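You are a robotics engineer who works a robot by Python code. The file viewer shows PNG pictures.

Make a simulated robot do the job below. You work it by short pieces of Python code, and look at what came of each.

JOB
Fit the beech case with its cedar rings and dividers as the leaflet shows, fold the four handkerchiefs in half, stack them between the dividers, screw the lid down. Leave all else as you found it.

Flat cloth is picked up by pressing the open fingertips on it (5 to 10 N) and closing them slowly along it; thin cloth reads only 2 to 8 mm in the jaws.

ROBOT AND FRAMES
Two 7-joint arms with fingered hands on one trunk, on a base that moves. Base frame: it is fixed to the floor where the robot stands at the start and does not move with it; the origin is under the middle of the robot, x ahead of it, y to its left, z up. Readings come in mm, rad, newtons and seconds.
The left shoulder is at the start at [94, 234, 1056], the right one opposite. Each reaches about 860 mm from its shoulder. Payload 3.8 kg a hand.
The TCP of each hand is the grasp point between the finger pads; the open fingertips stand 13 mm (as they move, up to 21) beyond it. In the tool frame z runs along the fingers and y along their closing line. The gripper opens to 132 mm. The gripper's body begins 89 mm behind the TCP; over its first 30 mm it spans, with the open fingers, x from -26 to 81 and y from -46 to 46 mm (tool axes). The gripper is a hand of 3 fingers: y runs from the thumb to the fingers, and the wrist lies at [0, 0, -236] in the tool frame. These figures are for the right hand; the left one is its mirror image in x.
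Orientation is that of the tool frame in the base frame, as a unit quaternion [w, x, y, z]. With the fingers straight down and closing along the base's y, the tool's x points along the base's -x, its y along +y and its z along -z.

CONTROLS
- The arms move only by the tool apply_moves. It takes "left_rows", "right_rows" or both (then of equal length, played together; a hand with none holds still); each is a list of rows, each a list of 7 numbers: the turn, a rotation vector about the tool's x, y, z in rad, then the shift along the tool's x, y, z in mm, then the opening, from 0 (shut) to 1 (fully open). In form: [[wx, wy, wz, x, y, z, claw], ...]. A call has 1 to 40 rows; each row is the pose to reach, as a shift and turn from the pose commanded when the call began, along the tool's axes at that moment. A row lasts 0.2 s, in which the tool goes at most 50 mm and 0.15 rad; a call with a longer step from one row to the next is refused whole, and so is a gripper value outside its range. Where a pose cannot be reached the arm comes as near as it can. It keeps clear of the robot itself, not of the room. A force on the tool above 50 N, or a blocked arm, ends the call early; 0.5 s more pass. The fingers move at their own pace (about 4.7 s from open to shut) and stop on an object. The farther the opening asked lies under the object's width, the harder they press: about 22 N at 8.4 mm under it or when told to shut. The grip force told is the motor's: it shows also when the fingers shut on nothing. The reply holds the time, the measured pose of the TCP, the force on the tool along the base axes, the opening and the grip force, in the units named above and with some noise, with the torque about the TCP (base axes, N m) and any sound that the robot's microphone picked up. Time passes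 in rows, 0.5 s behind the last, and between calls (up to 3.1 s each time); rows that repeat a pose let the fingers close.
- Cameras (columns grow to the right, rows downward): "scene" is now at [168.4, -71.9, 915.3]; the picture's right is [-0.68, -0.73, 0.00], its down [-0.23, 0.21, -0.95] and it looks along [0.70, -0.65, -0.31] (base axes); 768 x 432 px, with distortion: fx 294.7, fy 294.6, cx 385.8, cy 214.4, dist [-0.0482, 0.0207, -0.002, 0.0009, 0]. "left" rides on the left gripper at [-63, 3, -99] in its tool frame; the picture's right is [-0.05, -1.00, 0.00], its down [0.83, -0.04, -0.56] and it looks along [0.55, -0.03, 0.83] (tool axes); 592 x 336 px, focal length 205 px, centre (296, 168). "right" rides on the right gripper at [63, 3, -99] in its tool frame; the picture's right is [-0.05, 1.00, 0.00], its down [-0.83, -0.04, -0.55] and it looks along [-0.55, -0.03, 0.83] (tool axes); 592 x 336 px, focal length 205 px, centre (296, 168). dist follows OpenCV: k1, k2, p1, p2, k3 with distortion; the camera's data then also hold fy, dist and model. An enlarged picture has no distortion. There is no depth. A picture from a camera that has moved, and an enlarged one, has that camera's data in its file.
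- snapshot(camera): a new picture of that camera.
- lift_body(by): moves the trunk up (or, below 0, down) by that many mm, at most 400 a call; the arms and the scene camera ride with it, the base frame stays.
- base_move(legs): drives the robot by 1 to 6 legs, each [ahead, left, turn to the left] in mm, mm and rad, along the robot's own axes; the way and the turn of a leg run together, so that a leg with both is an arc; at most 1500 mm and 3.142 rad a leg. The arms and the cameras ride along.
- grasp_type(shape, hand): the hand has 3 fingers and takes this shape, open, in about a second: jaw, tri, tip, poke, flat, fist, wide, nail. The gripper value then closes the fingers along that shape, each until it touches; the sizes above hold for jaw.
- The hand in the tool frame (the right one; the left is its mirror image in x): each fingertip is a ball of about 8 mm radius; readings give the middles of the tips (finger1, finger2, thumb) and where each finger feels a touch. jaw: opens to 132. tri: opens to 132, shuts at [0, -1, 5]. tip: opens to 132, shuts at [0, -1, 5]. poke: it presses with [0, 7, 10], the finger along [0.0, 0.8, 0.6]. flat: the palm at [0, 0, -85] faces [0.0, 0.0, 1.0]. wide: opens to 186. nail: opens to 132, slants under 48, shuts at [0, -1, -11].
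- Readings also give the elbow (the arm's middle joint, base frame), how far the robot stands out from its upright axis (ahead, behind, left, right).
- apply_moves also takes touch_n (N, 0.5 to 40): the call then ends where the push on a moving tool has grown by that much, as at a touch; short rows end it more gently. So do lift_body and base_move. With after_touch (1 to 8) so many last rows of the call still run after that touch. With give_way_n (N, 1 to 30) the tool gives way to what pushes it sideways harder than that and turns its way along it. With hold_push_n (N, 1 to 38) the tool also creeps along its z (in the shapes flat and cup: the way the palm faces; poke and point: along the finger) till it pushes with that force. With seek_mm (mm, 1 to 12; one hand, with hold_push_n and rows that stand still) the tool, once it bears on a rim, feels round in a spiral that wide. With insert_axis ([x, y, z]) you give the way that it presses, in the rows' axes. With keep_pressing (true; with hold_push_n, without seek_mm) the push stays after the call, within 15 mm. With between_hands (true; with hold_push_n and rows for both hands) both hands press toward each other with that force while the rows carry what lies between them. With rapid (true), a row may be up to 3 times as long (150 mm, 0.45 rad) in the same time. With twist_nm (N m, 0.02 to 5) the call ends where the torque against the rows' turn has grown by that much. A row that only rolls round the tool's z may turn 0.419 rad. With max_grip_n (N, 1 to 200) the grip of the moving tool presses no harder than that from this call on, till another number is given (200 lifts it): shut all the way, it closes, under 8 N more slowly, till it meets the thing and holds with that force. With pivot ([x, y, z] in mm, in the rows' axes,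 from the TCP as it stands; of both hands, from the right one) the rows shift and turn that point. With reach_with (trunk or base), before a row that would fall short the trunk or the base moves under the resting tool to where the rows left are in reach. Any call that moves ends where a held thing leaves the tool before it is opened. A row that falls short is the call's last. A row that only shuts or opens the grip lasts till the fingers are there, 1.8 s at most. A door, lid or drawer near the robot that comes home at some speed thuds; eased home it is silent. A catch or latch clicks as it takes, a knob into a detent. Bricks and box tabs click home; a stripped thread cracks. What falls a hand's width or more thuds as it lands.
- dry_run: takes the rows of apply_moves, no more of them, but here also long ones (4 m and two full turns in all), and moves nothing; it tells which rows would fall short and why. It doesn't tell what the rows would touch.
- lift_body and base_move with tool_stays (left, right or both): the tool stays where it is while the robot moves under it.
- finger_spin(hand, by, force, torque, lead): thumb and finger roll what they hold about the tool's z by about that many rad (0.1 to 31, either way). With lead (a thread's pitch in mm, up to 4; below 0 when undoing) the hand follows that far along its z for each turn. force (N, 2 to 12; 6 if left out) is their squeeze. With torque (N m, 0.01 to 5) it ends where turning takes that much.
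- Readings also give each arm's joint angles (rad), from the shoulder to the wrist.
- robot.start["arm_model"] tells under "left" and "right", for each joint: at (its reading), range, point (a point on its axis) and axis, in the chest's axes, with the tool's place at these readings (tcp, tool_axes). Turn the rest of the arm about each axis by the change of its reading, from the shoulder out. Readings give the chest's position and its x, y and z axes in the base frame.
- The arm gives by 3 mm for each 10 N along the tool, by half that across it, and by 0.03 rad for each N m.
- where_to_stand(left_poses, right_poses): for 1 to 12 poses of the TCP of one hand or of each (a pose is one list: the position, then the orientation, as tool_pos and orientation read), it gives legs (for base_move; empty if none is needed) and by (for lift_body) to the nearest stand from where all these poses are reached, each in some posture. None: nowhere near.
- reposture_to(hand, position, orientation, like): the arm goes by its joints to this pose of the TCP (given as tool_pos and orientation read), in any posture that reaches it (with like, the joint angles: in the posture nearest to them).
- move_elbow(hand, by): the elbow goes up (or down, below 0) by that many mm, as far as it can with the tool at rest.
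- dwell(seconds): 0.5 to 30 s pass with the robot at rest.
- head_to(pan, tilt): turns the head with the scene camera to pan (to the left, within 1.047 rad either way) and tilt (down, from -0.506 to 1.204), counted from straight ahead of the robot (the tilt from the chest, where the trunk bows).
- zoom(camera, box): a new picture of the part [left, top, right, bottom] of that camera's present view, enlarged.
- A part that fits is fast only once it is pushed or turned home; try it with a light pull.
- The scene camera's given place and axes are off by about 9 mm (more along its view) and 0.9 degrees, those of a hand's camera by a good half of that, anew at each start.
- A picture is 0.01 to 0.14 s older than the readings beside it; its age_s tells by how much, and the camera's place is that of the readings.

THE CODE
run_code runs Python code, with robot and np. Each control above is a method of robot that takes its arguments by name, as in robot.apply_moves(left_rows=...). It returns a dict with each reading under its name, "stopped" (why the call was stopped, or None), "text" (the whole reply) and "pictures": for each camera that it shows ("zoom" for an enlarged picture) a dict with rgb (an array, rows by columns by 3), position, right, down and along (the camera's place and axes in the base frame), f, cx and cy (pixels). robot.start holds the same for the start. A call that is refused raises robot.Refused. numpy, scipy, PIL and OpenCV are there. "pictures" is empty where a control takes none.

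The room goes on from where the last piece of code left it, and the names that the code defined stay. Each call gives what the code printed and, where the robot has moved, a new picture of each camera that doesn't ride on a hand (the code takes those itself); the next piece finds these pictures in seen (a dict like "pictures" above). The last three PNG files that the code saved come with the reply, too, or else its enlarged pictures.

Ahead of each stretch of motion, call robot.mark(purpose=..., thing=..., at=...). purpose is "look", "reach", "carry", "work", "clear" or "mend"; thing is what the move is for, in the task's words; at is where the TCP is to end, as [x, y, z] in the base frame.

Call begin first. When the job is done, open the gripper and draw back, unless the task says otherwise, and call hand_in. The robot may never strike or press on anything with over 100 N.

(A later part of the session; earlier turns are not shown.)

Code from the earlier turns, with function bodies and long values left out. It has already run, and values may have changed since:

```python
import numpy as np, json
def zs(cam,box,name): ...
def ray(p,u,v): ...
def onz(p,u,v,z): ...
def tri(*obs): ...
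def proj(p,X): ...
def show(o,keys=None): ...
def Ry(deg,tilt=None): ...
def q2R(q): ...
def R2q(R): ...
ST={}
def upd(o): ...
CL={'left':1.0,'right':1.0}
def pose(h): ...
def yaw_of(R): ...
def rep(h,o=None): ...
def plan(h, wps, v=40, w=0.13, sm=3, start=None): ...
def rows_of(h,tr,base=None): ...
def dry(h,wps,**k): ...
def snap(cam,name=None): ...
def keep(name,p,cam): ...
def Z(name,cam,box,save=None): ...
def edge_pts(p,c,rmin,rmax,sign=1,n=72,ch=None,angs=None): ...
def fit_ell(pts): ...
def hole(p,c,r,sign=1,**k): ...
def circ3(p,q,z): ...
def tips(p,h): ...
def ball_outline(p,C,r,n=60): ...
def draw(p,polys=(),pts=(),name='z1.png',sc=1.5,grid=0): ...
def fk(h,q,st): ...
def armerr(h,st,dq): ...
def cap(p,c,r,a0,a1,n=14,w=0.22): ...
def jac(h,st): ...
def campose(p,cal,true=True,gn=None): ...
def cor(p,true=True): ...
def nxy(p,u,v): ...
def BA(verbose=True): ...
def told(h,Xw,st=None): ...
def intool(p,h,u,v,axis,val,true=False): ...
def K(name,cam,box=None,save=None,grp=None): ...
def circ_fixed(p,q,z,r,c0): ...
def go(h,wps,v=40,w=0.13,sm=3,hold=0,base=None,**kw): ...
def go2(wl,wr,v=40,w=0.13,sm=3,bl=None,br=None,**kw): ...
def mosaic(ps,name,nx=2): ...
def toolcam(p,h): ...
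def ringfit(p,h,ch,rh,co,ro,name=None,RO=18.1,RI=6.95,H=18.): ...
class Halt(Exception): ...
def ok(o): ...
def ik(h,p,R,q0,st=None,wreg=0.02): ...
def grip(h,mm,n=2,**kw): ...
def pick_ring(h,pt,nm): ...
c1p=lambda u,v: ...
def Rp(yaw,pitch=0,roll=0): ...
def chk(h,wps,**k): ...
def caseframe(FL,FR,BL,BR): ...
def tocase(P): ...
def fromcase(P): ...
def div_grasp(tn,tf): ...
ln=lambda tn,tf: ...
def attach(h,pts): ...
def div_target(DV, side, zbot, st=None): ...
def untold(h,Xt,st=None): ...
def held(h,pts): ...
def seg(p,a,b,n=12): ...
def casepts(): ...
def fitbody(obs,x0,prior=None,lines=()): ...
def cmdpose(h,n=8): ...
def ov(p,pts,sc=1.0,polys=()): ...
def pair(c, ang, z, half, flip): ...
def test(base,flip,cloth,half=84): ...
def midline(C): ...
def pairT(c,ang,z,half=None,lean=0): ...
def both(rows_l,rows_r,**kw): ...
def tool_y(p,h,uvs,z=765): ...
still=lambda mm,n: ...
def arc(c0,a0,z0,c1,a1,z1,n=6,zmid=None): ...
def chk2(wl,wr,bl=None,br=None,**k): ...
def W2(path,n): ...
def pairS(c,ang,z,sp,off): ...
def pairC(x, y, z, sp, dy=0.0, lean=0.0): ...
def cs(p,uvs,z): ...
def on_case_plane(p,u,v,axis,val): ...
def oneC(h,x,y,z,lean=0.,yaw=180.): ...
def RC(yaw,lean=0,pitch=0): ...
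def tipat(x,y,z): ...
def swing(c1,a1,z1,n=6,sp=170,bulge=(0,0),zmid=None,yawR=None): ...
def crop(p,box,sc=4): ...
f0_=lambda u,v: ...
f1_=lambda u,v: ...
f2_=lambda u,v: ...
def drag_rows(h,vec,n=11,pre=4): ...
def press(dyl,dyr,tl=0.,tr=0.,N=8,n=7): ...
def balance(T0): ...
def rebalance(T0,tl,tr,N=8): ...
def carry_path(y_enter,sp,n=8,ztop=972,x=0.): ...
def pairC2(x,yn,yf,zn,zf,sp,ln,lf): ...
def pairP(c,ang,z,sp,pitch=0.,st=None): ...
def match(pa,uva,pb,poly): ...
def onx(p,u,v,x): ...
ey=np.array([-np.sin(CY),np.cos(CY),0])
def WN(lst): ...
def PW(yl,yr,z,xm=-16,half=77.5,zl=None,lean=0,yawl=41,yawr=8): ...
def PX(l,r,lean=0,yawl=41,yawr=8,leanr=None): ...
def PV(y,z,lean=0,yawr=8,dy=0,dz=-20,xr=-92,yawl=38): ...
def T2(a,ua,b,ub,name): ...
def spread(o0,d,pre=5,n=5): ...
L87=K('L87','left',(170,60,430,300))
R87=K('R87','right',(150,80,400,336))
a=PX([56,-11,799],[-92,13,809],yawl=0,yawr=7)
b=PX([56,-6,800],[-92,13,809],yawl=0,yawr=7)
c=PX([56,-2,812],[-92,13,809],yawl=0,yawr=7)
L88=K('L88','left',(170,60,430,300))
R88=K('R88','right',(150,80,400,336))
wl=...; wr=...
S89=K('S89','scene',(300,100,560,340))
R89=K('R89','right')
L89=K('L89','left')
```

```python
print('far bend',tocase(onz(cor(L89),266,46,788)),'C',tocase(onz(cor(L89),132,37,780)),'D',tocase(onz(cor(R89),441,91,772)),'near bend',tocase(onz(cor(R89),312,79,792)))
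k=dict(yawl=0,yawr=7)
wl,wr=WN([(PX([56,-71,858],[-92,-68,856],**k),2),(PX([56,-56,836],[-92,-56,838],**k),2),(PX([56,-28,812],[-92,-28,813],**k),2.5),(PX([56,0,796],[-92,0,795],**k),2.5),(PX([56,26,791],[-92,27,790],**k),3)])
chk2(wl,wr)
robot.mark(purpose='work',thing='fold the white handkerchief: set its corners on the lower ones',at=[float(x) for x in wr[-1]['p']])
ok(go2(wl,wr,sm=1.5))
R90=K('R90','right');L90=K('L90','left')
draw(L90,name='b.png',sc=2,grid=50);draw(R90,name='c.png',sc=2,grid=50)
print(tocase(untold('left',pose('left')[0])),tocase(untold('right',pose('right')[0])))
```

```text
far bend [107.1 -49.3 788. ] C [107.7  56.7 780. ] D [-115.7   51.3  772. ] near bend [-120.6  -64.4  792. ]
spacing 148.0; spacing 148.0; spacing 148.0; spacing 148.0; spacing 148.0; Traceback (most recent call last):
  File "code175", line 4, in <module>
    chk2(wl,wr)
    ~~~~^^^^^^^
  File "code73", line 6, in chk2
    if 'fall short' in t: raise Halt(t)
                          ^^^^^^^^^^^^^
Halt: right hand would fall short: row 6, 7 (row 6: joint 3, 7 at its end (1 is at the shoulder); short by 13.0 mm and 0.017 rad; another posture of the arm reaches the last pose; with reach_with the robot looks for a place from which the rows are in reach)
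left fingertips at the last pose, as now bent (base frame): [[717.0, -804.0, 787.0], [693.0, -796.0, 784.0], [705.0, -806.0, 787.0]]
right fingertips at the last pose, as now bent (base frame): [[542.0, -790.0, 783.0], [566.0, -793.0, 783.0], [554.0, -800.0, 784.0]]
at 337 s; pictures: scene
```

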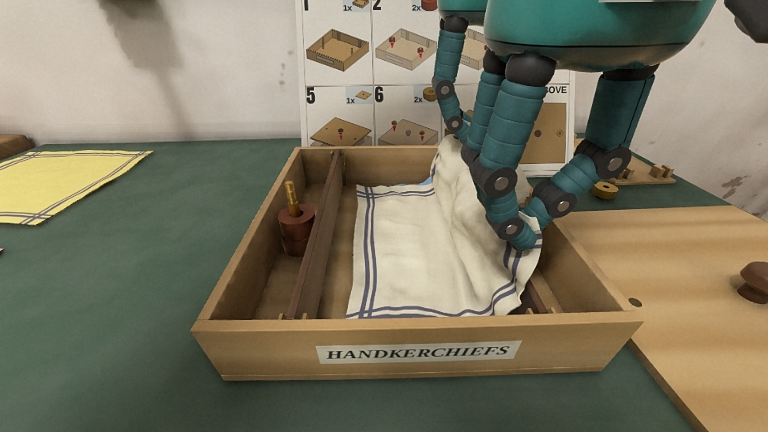

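```python
for yr in (13,18,24):
    k=dict(yawl=0,yawr=yr)
    wl,wr=WN([(PX([56,-71,856],[-92,-68,856],**k),2),(PX([56,-56,834],[-92,-56,838],**k),2),(PX([56,-28,811],[-92,-28,813],**k),2.5),(PX([56,2,796],[-92,0,795],**k),2.5),(PX([56,30,791],[-92,25,790],yawl=0,yawr=10),3)])
    try: chk2(wl,wr,sm=1.5);print('ok',yr);break
    except Halt as e: print(yr,str(e)[:150])
else: raise Halt('none')
robot.mark(purpose='work',thing='fold the white handkerchief: set its corners on the lower ones',at=[float(x) for x in wr[-1]['p']])
ok(go2(wl,wr,sm=1.5))
R90=K('R90','right');L90=K('L90','left')
draw(L90,name='b.png',sc=2,grid=50);draw(R90,name='c.png',sc=2,grid=50)
print(tocase(untold('left',pose('left')[0])),tocase(untold('right',pose('right')[0])))
```

```text
spacing 148.0; spacing 148.1; spacing 148.0; spacing 148.0; spacing 148.1; ok 13
left t 340.7 p [ 705.1 -799.7  791.4] yaw -4.7 z [-0.008, -0.004, -1.0] open 0.0 grip 22.2 F [-0.2, -0.2, 0.2] T [-0.04, 0.05, 0.01] stop None
right t 340.7 p [ 553.7 -797.   788.9] yaw 5.0 z [0.006, -0.002, -1.0] open 0.0 grip 21.8 F [0.1, -0.7, 0.9] T [0.05, -0.06, -0.02] stop None
[ 56.1  29.7 791.5] [-92.1  24.7 790.1]
at 341 s; pictures: scene, b.png, c.png
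```

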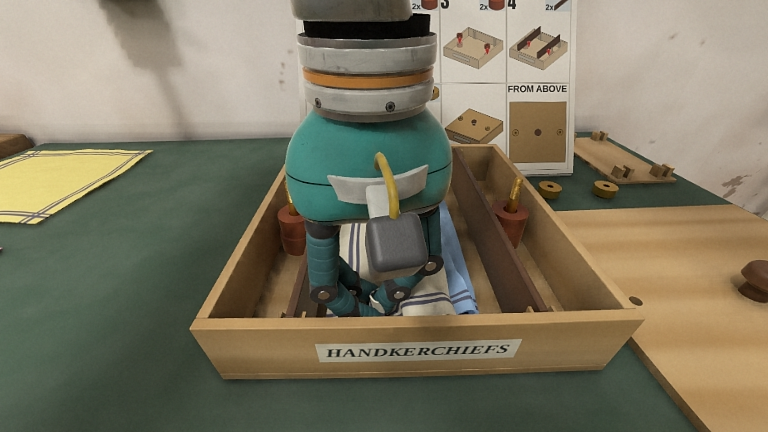

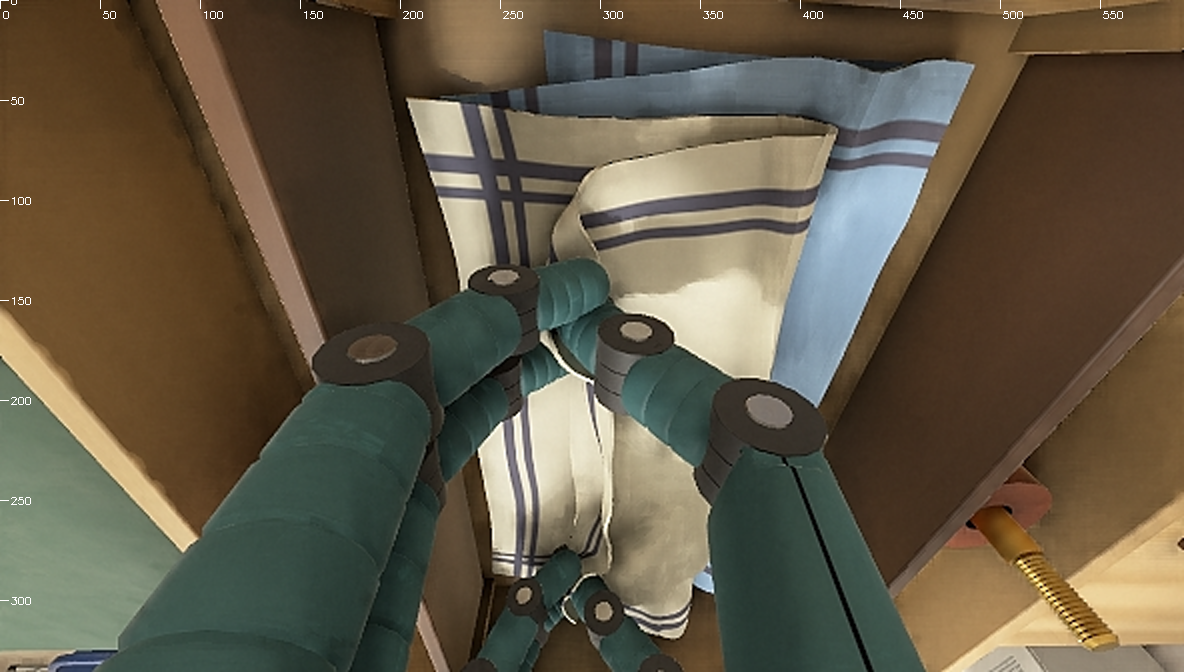

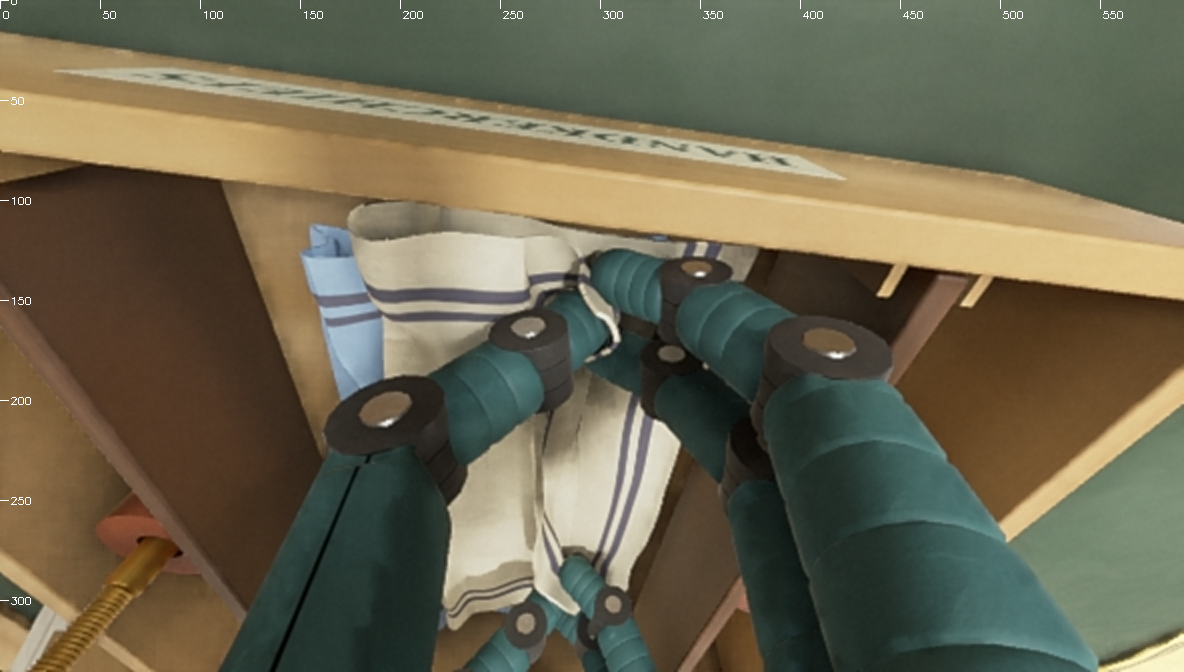

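```python
l_,r_=cor(L90),cor(R90)
print('C',tocase(onz(l_,203,49,780)),'far crease',tocase(onz(l_,418,65,786)),'blue far crease',tocase(onz(l_,487,32,778)),'blue bottom corner',tocase(onz(l_,272,15,770)),'blue top corner',tocase(onz(l_,218,49,774)))
print('D',tocase(onz(r_,378,124,773)),'near crease',tocase(onz(r_,174,111,788)),'blue near crease',tocase(onz(r_,152,125,780)))
R90a=K('R90a','right',(140,90,400,236));L90a=K('L90a','left',(190,20,440,200))
draw(L90a,name='b.png',sc=2,grid=50);draw(R90a,name='c.png',sc=2,grid=50)
```

```text
C [109.3  69.3 780. ] far crease [107.9 -25.7 786. ] blue far crease [121.4 -55.7 778. ] blue bottom corner [123.2  39.4 770. ] blue top corner [109.   64.6 774. ]
D [-112.7   66.2  773. ] near crease [-112.4  -38.4  788. ] blue near crease [-99.8 -56.4 780. ]
at 341 s; pictures: b.png, c.png
```

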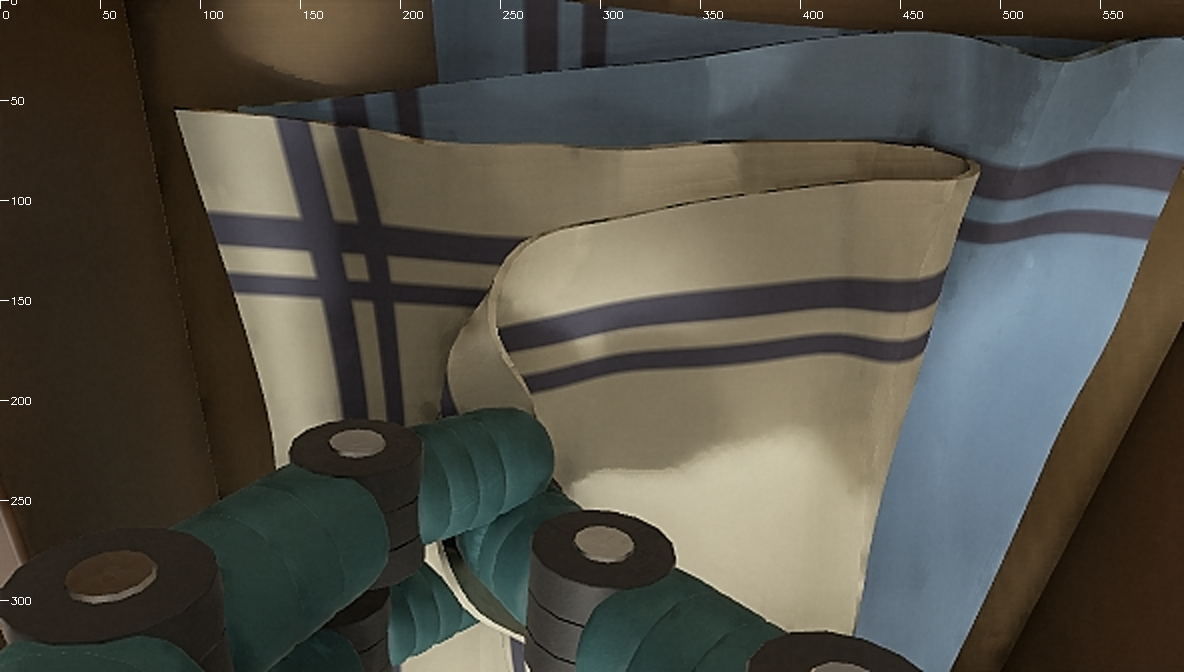

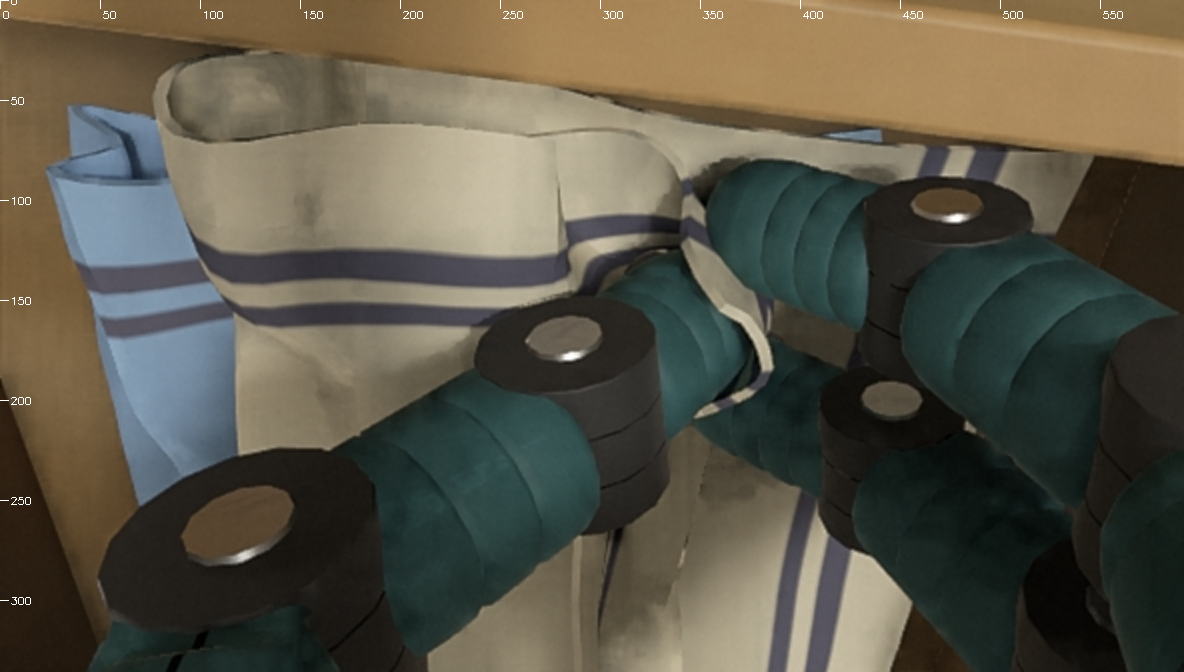

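```python
def trow(h,vec,f): return [0,0,0,*map(float,pose(h)[1].T@(vec*f)),0]
fs=[0,0,0,.15,.45,.75,.95,1]
ok(both([trow('left',-17*ey,f) for f in fs],[trow('right',-17*ey,f) for f in fs],hold_push_n=3))
print(tocase(untold('left',pose('left')[0])),tocase(untold('right',pose('right')[0])))
for yr in (12,18,24,30):
    wl,wr=WN([(PX([60,14,797],[-94,10,796],yawl=0,yawr=yr,lean=24),5)])
    try: chk2(wl,wr,sm=1);print('ok',yr);break
    except Halt as e: print(yr,str(e)[:150])
else: raise Halt('none')
ok(go2(wl,wr,sm=1))
R91=K('R91','right');L91=K('L91','left')
draw(L91,name='b.png',sc=2,grid=50);draw(R91,name='c.png',sc=2,grid=50)
print(tocase(untold('left',pose('left')[0])),tocase(untold('right',pose('right')[0])))
```

```text
left t 342.8 p [ 703.2 -816.2  787.3] yaw -4.7 z [-0.006, -0.004, -1.0] open 0.0 grip 22.2 F [0.0, 0.8, 2.2] T [0.0, 0.09, 0.01] stop None
right t 342.8 p [ 552.3 -813.4  786.5] yaw 5.0 z [0.006, 0.0, -1.0] open 0.0 grip 21.6 F [0.1, 0.4, 2.4] T [0.01, -0.08, -0.01] stop None
[ 55.4  13.1 787.4] [-92.1   8.2 787.6]
spacing 154.1; ok 12
left t 344.5 p [ 708.9 -816.   796.6] yaw -4.9 z [-0.029, -0.408, -0.913] open 0.0 grip 22.0 F [-1.5, 0.1, -0.3] T [-0.04, 0.03, 0.0] stop None
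right t 344.5 p [ 551.2 -811.5  794.3] yaw 8.3 z [-0.035, -0.406, -0.913] open 0.0 grip 21.8 F [1.1, -0.3, -0.4] T [0.01, -0.07, 0.02] stop None
[ 61.5  13.5 797.5] [-93.4  10.1 795.5]
at 344 s; pictures: scene, b.png, c.png
```

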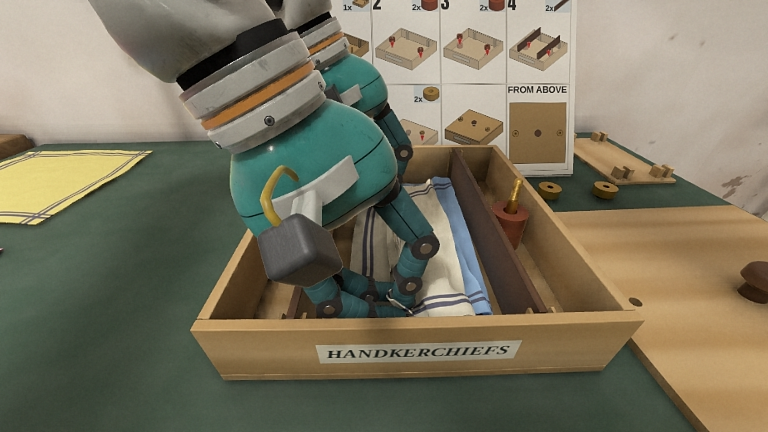

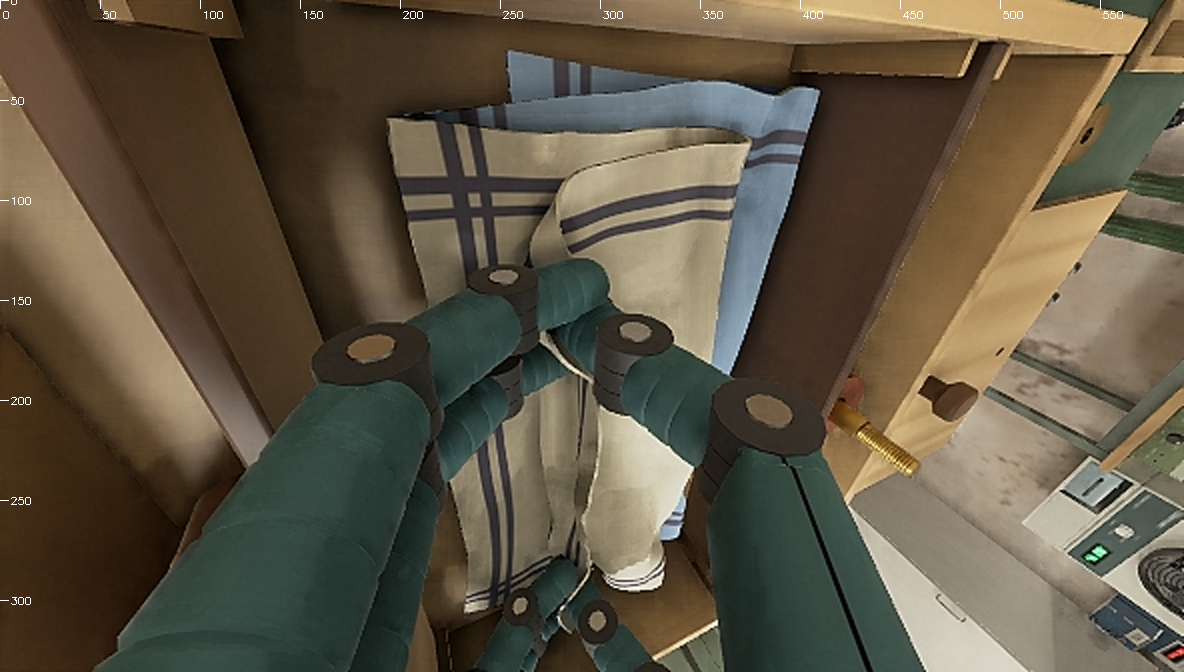

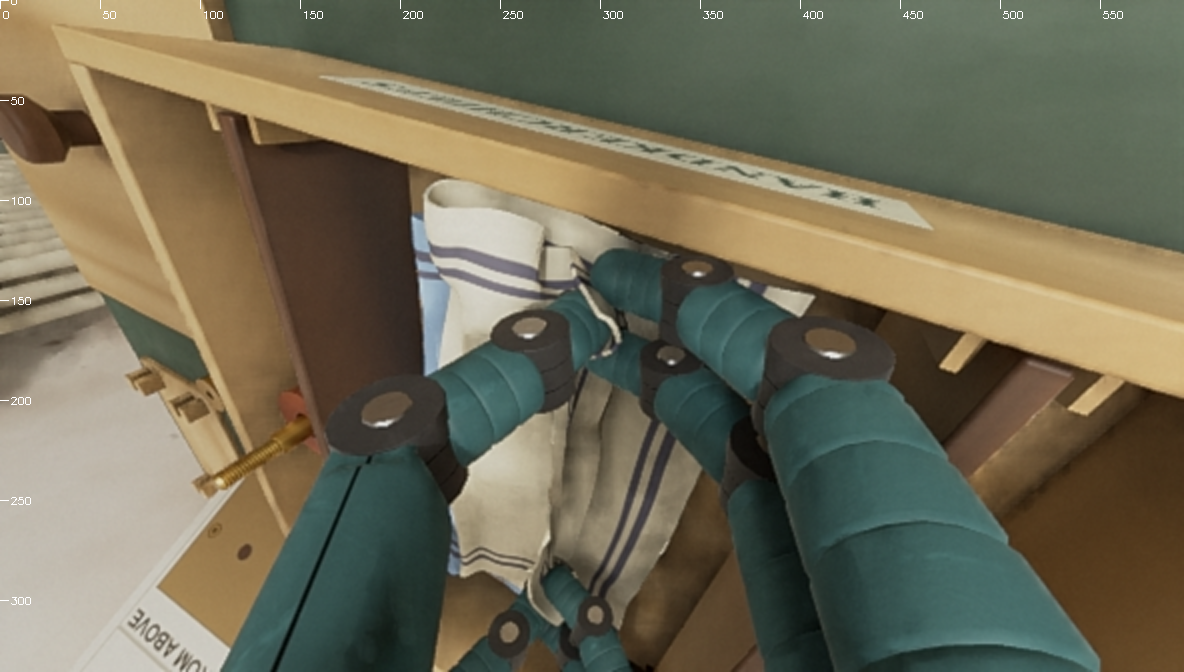

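```python
wl,wr=WN([(PX([61,22,809],[-92,20,808],yawl=0,yawr=12,lean=14),2),(PX([61,37,805],[-92,36,804],yawl=0,yawr=12,lean=3),2.5)])
chk2(wl,wr,sm=1)
robot.mark(purpose='work',thing='fold the white handkerchief: lay its hem forward',at=[float(x) for x in wr[-1]['p']])
ok(go2(wl,wr,sm=1))
R92=K('R92','right');L92=K('L92','left')
draw(L92,name='b.png',sc=2,grid=50);draw(R92,name='c.png',sc=2,grid=50)
print(tocase(untold('left',pose('left')[0])),tocase(untold('right',pose('right')[0])))
```

```text
spacing 153.0; spacing 153.0; left t 346.2 p [ 709.5 -791.8  804.1] yaw -4.9 z [-0.002, -0.048, -0.999] open 0.0 grip 22.0 F [0.1, -0.2, 0.0] T [0.01, 0.03, 0.01] stop None
right t 346.2 p [ 554.6 -785.5  803. ] yaw 7.5 z [-0.007, -0.052, -0.999] open 0.0 grip 22.5 F [-0.2, -0.3, -0.6] T [0.05, -0.05, 0.0] stop None
[ 59.9  37.9 804.3] [-92.3  36.2 804.2]
at 346 s; pictures: scene, b.png, c.png
```

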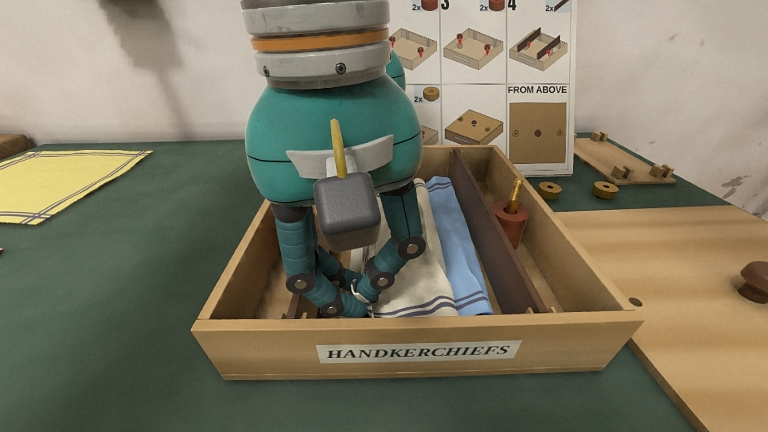

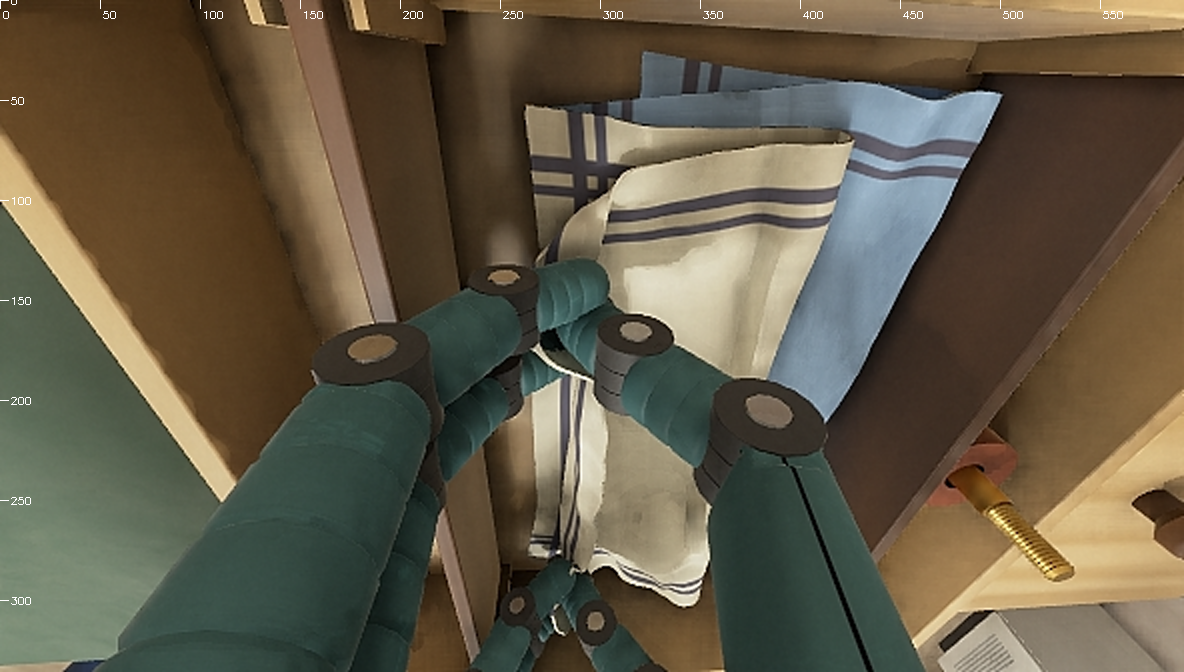

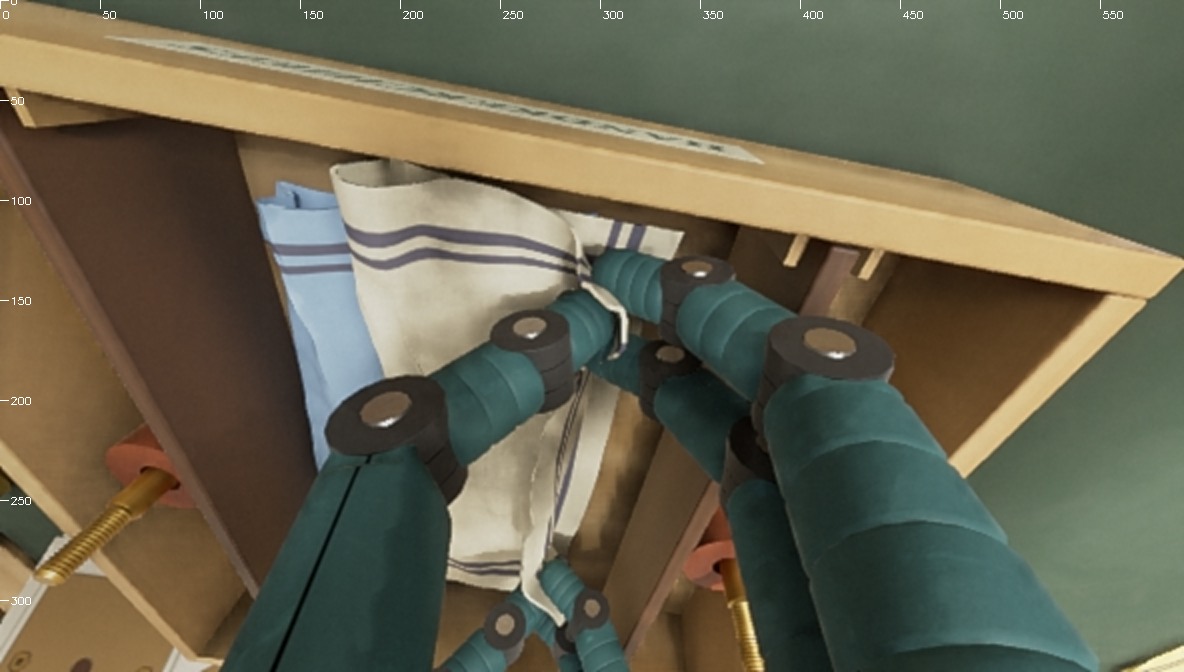

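```python
wl,wr=WN([(PX([60,15,900],[-92,15,900],yawl=0,yawr=12),3),(PX([60,20,1078],[-92,20,1078],yawl=0,yawr=12),5)])
chk2(wl,wr,sm=2)
robot.mark(purpose='mend',thing='white handkerchief: lay it flat on the table',at=[float(x) for x in wr[-1]['p']])
ok(go2(wl,wr,sm=2))
S93=K('S93','scene',(230,0,590,340));R93=K('R93','right');L93=K('L93','left')
draw(S93,name='a.png',sc=1.5,grid=50);mosaic([L93,R93],'b.png')
```

```text
spacing 152.0; spacing 152.0; left t 348.7 p [ 708.9 -811.3 1078.2] yaw -4.8 z [-0.002, 0.004, -1.0] open 0.0 grip 21.8 F [0.3, -0.2, -0.3] T [0.01, 0.06, 0.01] stop None
right t 348.7 p [ 553.9 -802.2 1077.1] yaw 7.5 z [-0.002, -0.004, -1.0] open 0.0 grip 22.0 F [-0.1, -0.3, -0.4] T [0.05, -0.03, -0.01] stop None
at 349 s; pictures: scene, a.png, b.png
```

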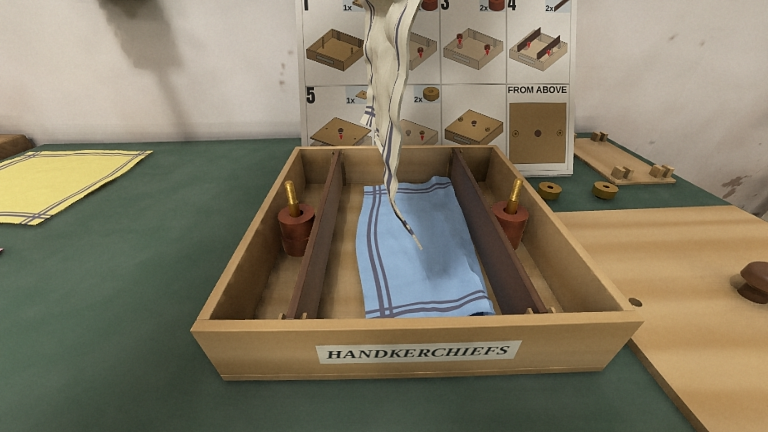

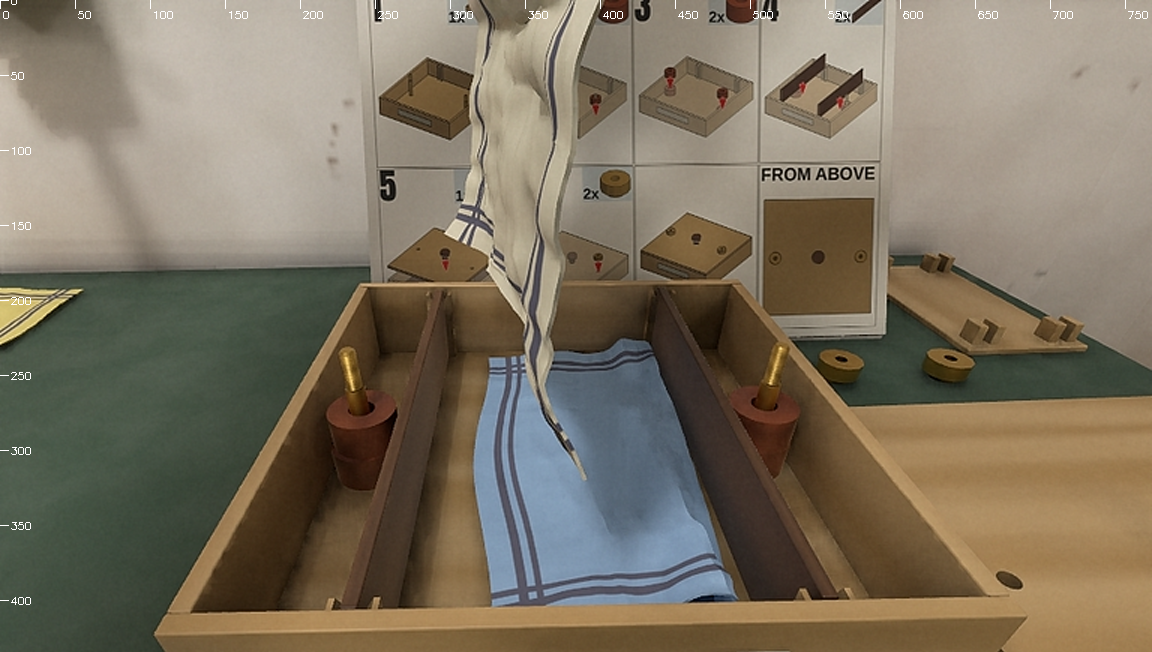

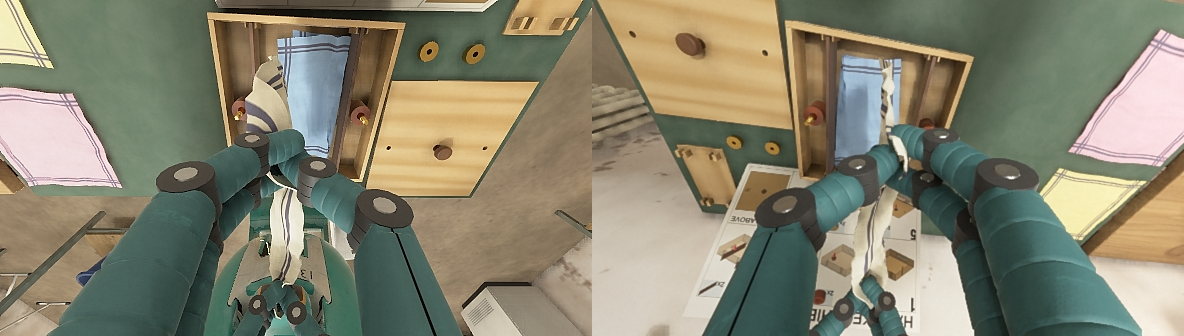

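```python
robot.mark(purpose='mend',thing='white handkerchief: lay it flat on the table',at=[378,-611,1000])
o=ok(upd(robot.base_move(legs=[[-127,242,0]])));rep('left');rep('right',o);print(ST['robot x, y, heading'])
def PT2(x,z,a=88,y=-535,half=76,yl=0,yr=0,pitch=0):
    d=np.array([np.cos(np.radians(a)),np.sin(np.radians(a)),0]);m=np.array([x,y,z],float)
    return (dict(p=told('left',m+half*d),R=Rp(a+yl,pitch)),dict(p=told('right',m-half*d),R=Rp(a+yr,pitch)))
wl,wr=WN([(PT2(465,1060,25,y=-555,yr=8),4),(PT2(420,1035,57,y=-545,yr=4),4.2),(PT2(378,1000,88),4.2)])
chk2(wl,wr,sm=2)
ok(go2(wl,wr,sm=2))
upd(robot.head_to(pan=0,tilt=0.8))
S94=K('S94','scene');R94=K('R94','right');L94=K('L94','left');mosaic([L94,R94],'b.png')
```

```text
left t 352.0 p [ 583.1 -569.  1077.6] yaw -5.0 z [-0.002, 0.004, -1.0] open 0.0 grip 22.0 F [0.4, -0.2, -0.2] T [0.01, 0.09, 0.02] stop None
right t 352.0 p [ 427.9 -559.6 1076.6] yaw 7.3 z [-0.002, -0.004, -1.0] open 0.0 grip 22.0 F [0.0, -0.1, -0.3] T [0.01, -0.02, -0.01] stop None
[74.9, -533.6, -0.003]
left t 355.5 p [ 381.9 -458.1 1000.2] yaw 88.1 z [-0.006, 0.003, -1.0] open 0.0 grip 21.7 F [0.5, -0.3, -0.2] T [0.03, 0.1, 0.0] stop None
right t 355.5 p [ 374.6 -611.   998.7] yaw 88.1 z [0.001, 0.001, -1.0] open 0.0 grip 21.7 F [-0.2, -0.4, -0.2] T [0.08, -0.07, -0.01] stop None
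at 357 s; pictures: scene, b.png
```

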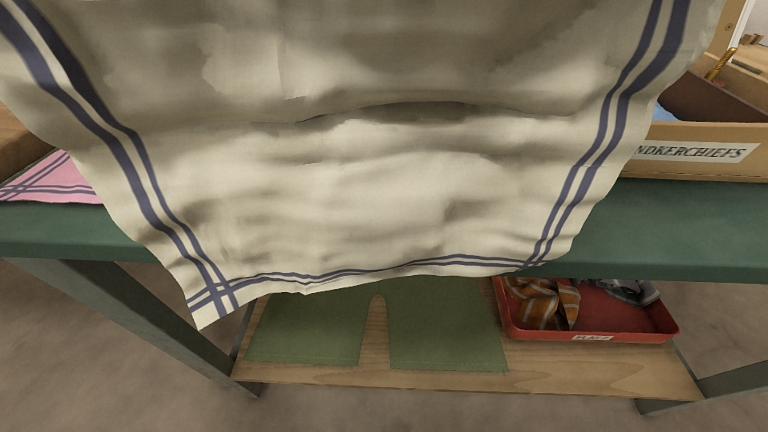

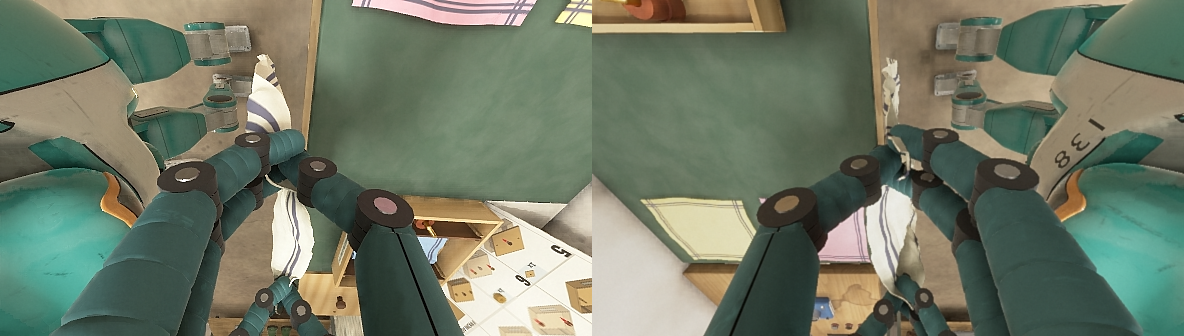

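```python
k=dict(y=-550,a=87)
wl,wr=WN([(PT2(378,958,**k),2),(PT2(450,950,**k),2.4),(PT2(520,925,**k),2.4),(PT2(585,870,**k),2.6),(PT2(640,815,**k),2.6),(PT2(668,792,pitch=-15,**k),2.6)])
chk2(wl,wr,sm=2)
robot.mark(purpose='mend',thing='white handkerchief: lay it flat on the table',at=[float(x) for x in wr[-1]['p']])
ok(go2(wl,wr,sm=2))
S95=K('S95','scene');R95=K('R95','right');L95=K('L95','left');mosaic([L95,R95],'b.png')
S95a=K('S95a','scene',(250,60,530,280),save='a.png')
```

```text
left t 361.4 p [ 673.8 -471.3  792.2] yaw 87.0 z [-0.015, -0.258, -0.966] open 0.0 grip 22.3 F [0.3, -0.1, -0.2] T [-0.02, 0.08, -0.02] stop None
right t 361.4 p [ 662.7 -627.1  788.7] yaw 87.0 z [-0.016, -0.256, -0.966] open 0.0 grip 21.8 F [-0.3, -0.4, -0.9] T [0.03, -0.13, 0.01] stop None
at 361 s; pictures: scene, b.png, a.png
```

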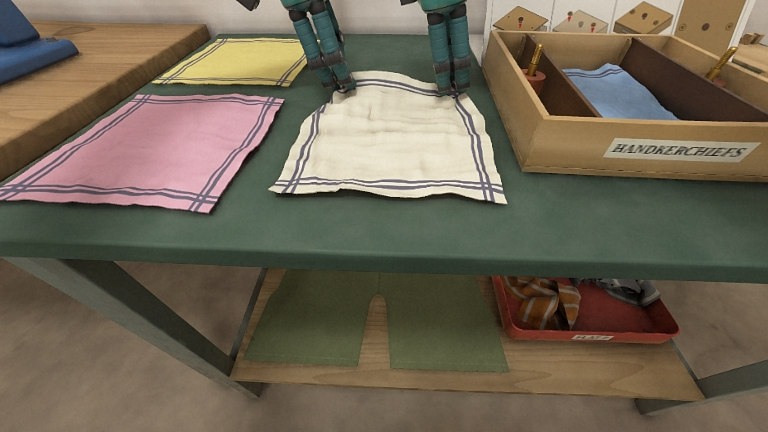

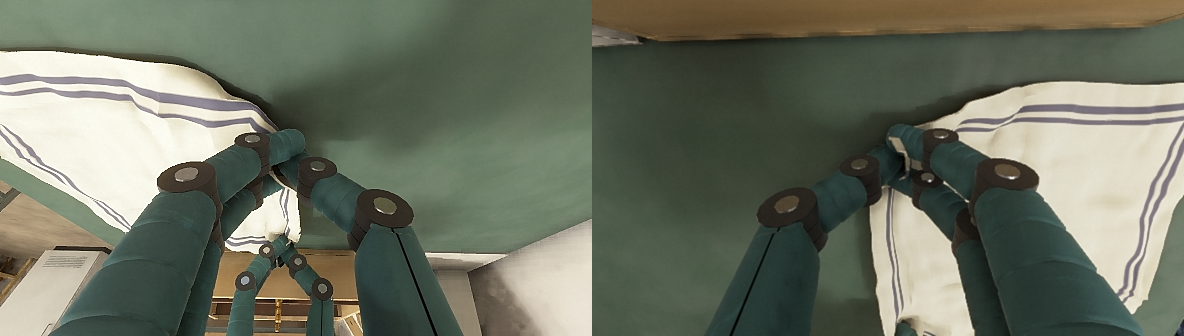

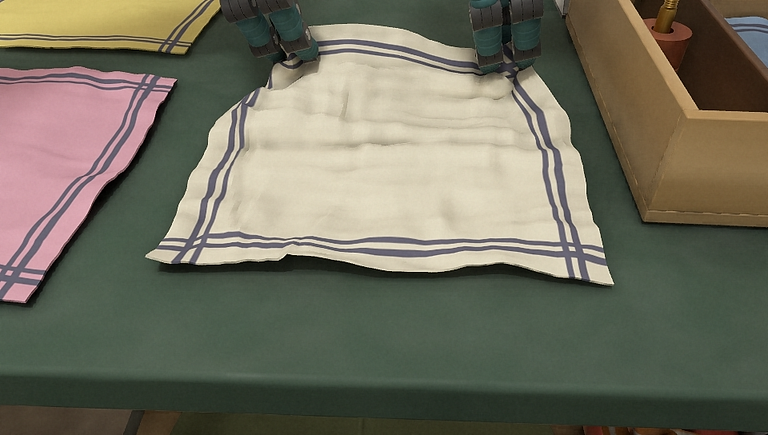

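```python
robot.mark(purpose='clear',thing='white handkerchief',at=[520,-640,860])
a=PT2(671,793,pitch=-15,**k);b=PT2(672,850,pitch=-5,**k);c=PT2(530,862,y=-535,a=87,half=92)
wl=[dict(a[0],o=30,n=5.5),dict(b[0],o=40,n=2.5),dict(c[0],o=40,n=4)];wr=[dict(a[1],o=30,n=5.5),dict(b[1],o=40,n=2.5),dict(c[1],o=40,n=4)]
chk2(wl,wr,sm=2)
ok(go2(wl,wr,sm=2))
S96=K('S96','scene',(250,50,530,230));R96=K('R96','right');L96=K('L96','left')
draw(S96,name='a.png',sc=1.5,grid=50);draw(L96,name='b.png',sc=2,grid=50);draw(R96,name='c.png',sc=2,grid=50)
```

```text
left t 365.2 p [ 535.7 -439.6  861.4] yaw 87.1 z [0.004, -0.004, -1.0] open 39.9 grip 0.0 F [0.6, -0.4, -0.1] T [0.05, 0.1, 0.01] stop None
right t 365.2 p [ 523.1 -628.6  860.5] yaw 86.8 z [0.004, -0.002, -1.0] open 40.9 grip 0.1 F [-0.3, 0.2, -0.4] T [-0.03, -0.06, 0.0] stop None
at 365 s; pictures: scene, a.png, b.png, c.png
```

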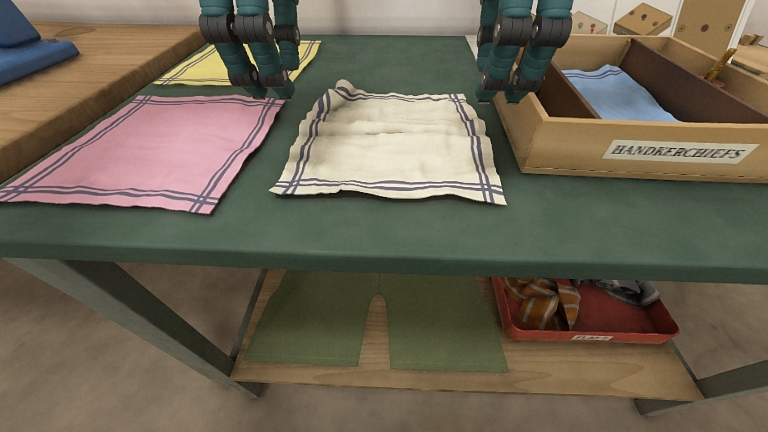

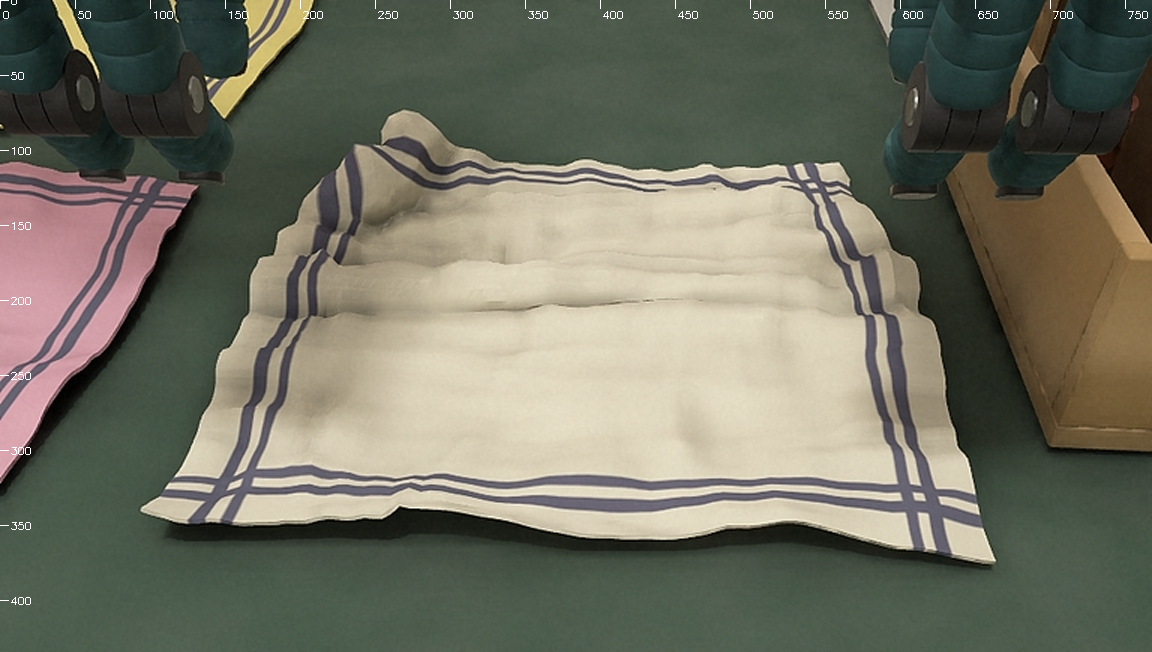

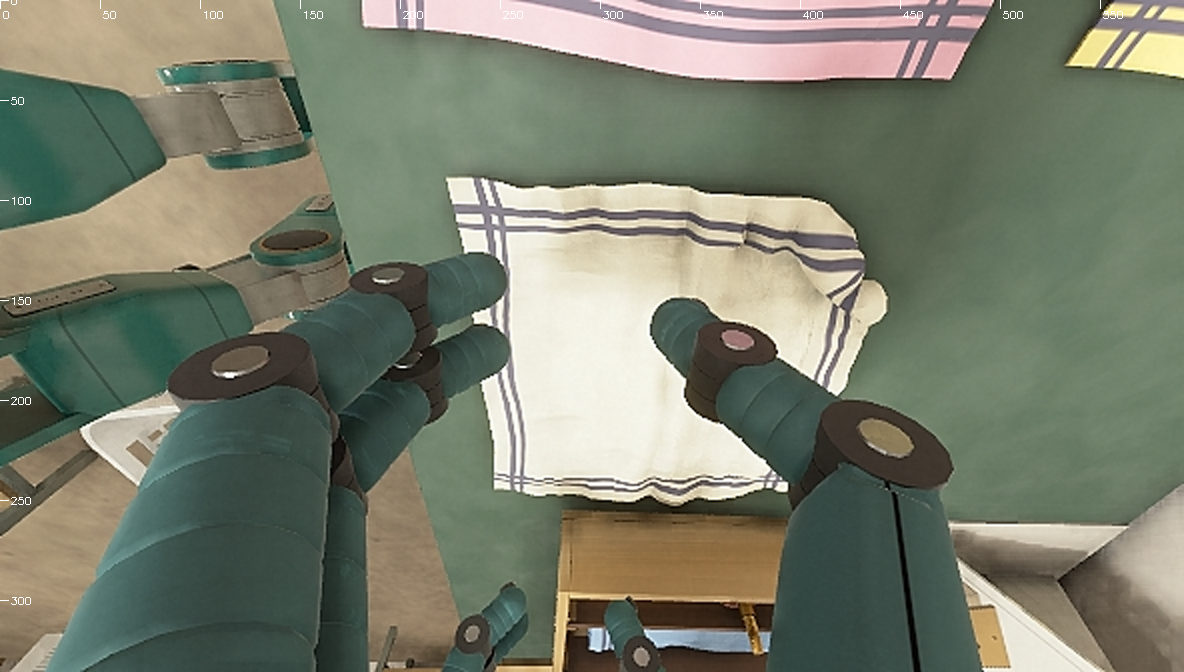

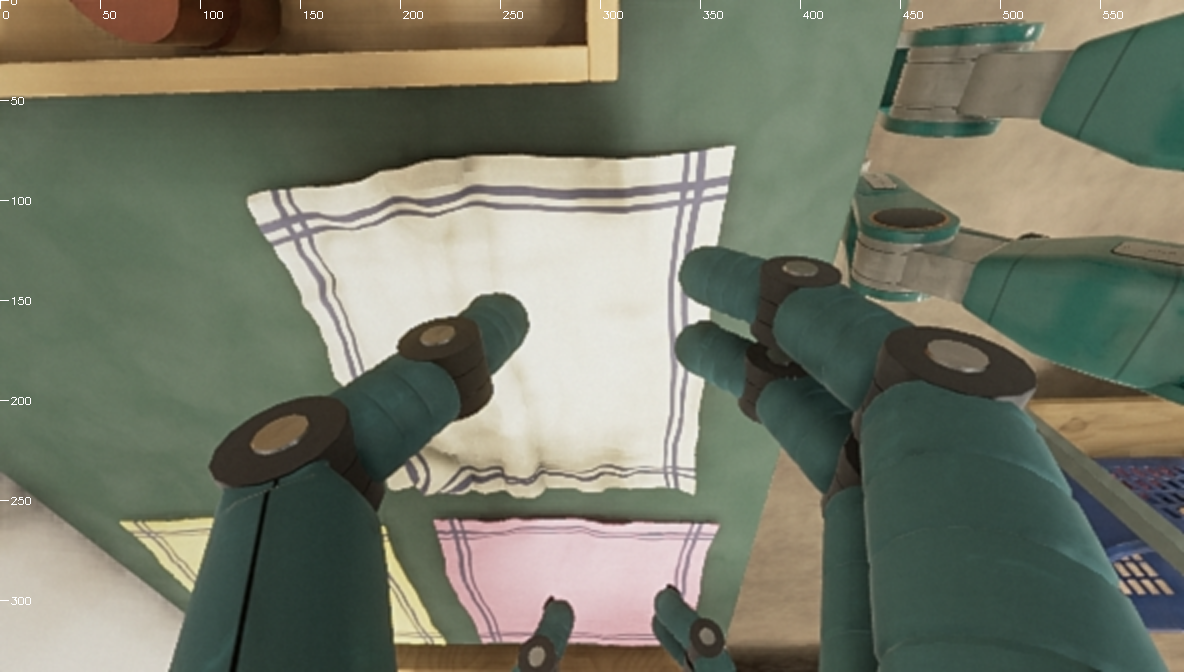

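```python
L96a=K('L96a','left',(375,85,465,185));S96a=K('S96a','scene',(300,68,380,125));R96a=K('R96a','right',(170,205,260,260))
draw(S96a,name='a.png',sc=1.5,grid=50);draw(L96a,name='b.png',sc=2,grid=50);draw(R96a,name='c.png',sc=2,grid=50)
```

```text
at 365 s; pictures: a.png, b.png, c.png
```

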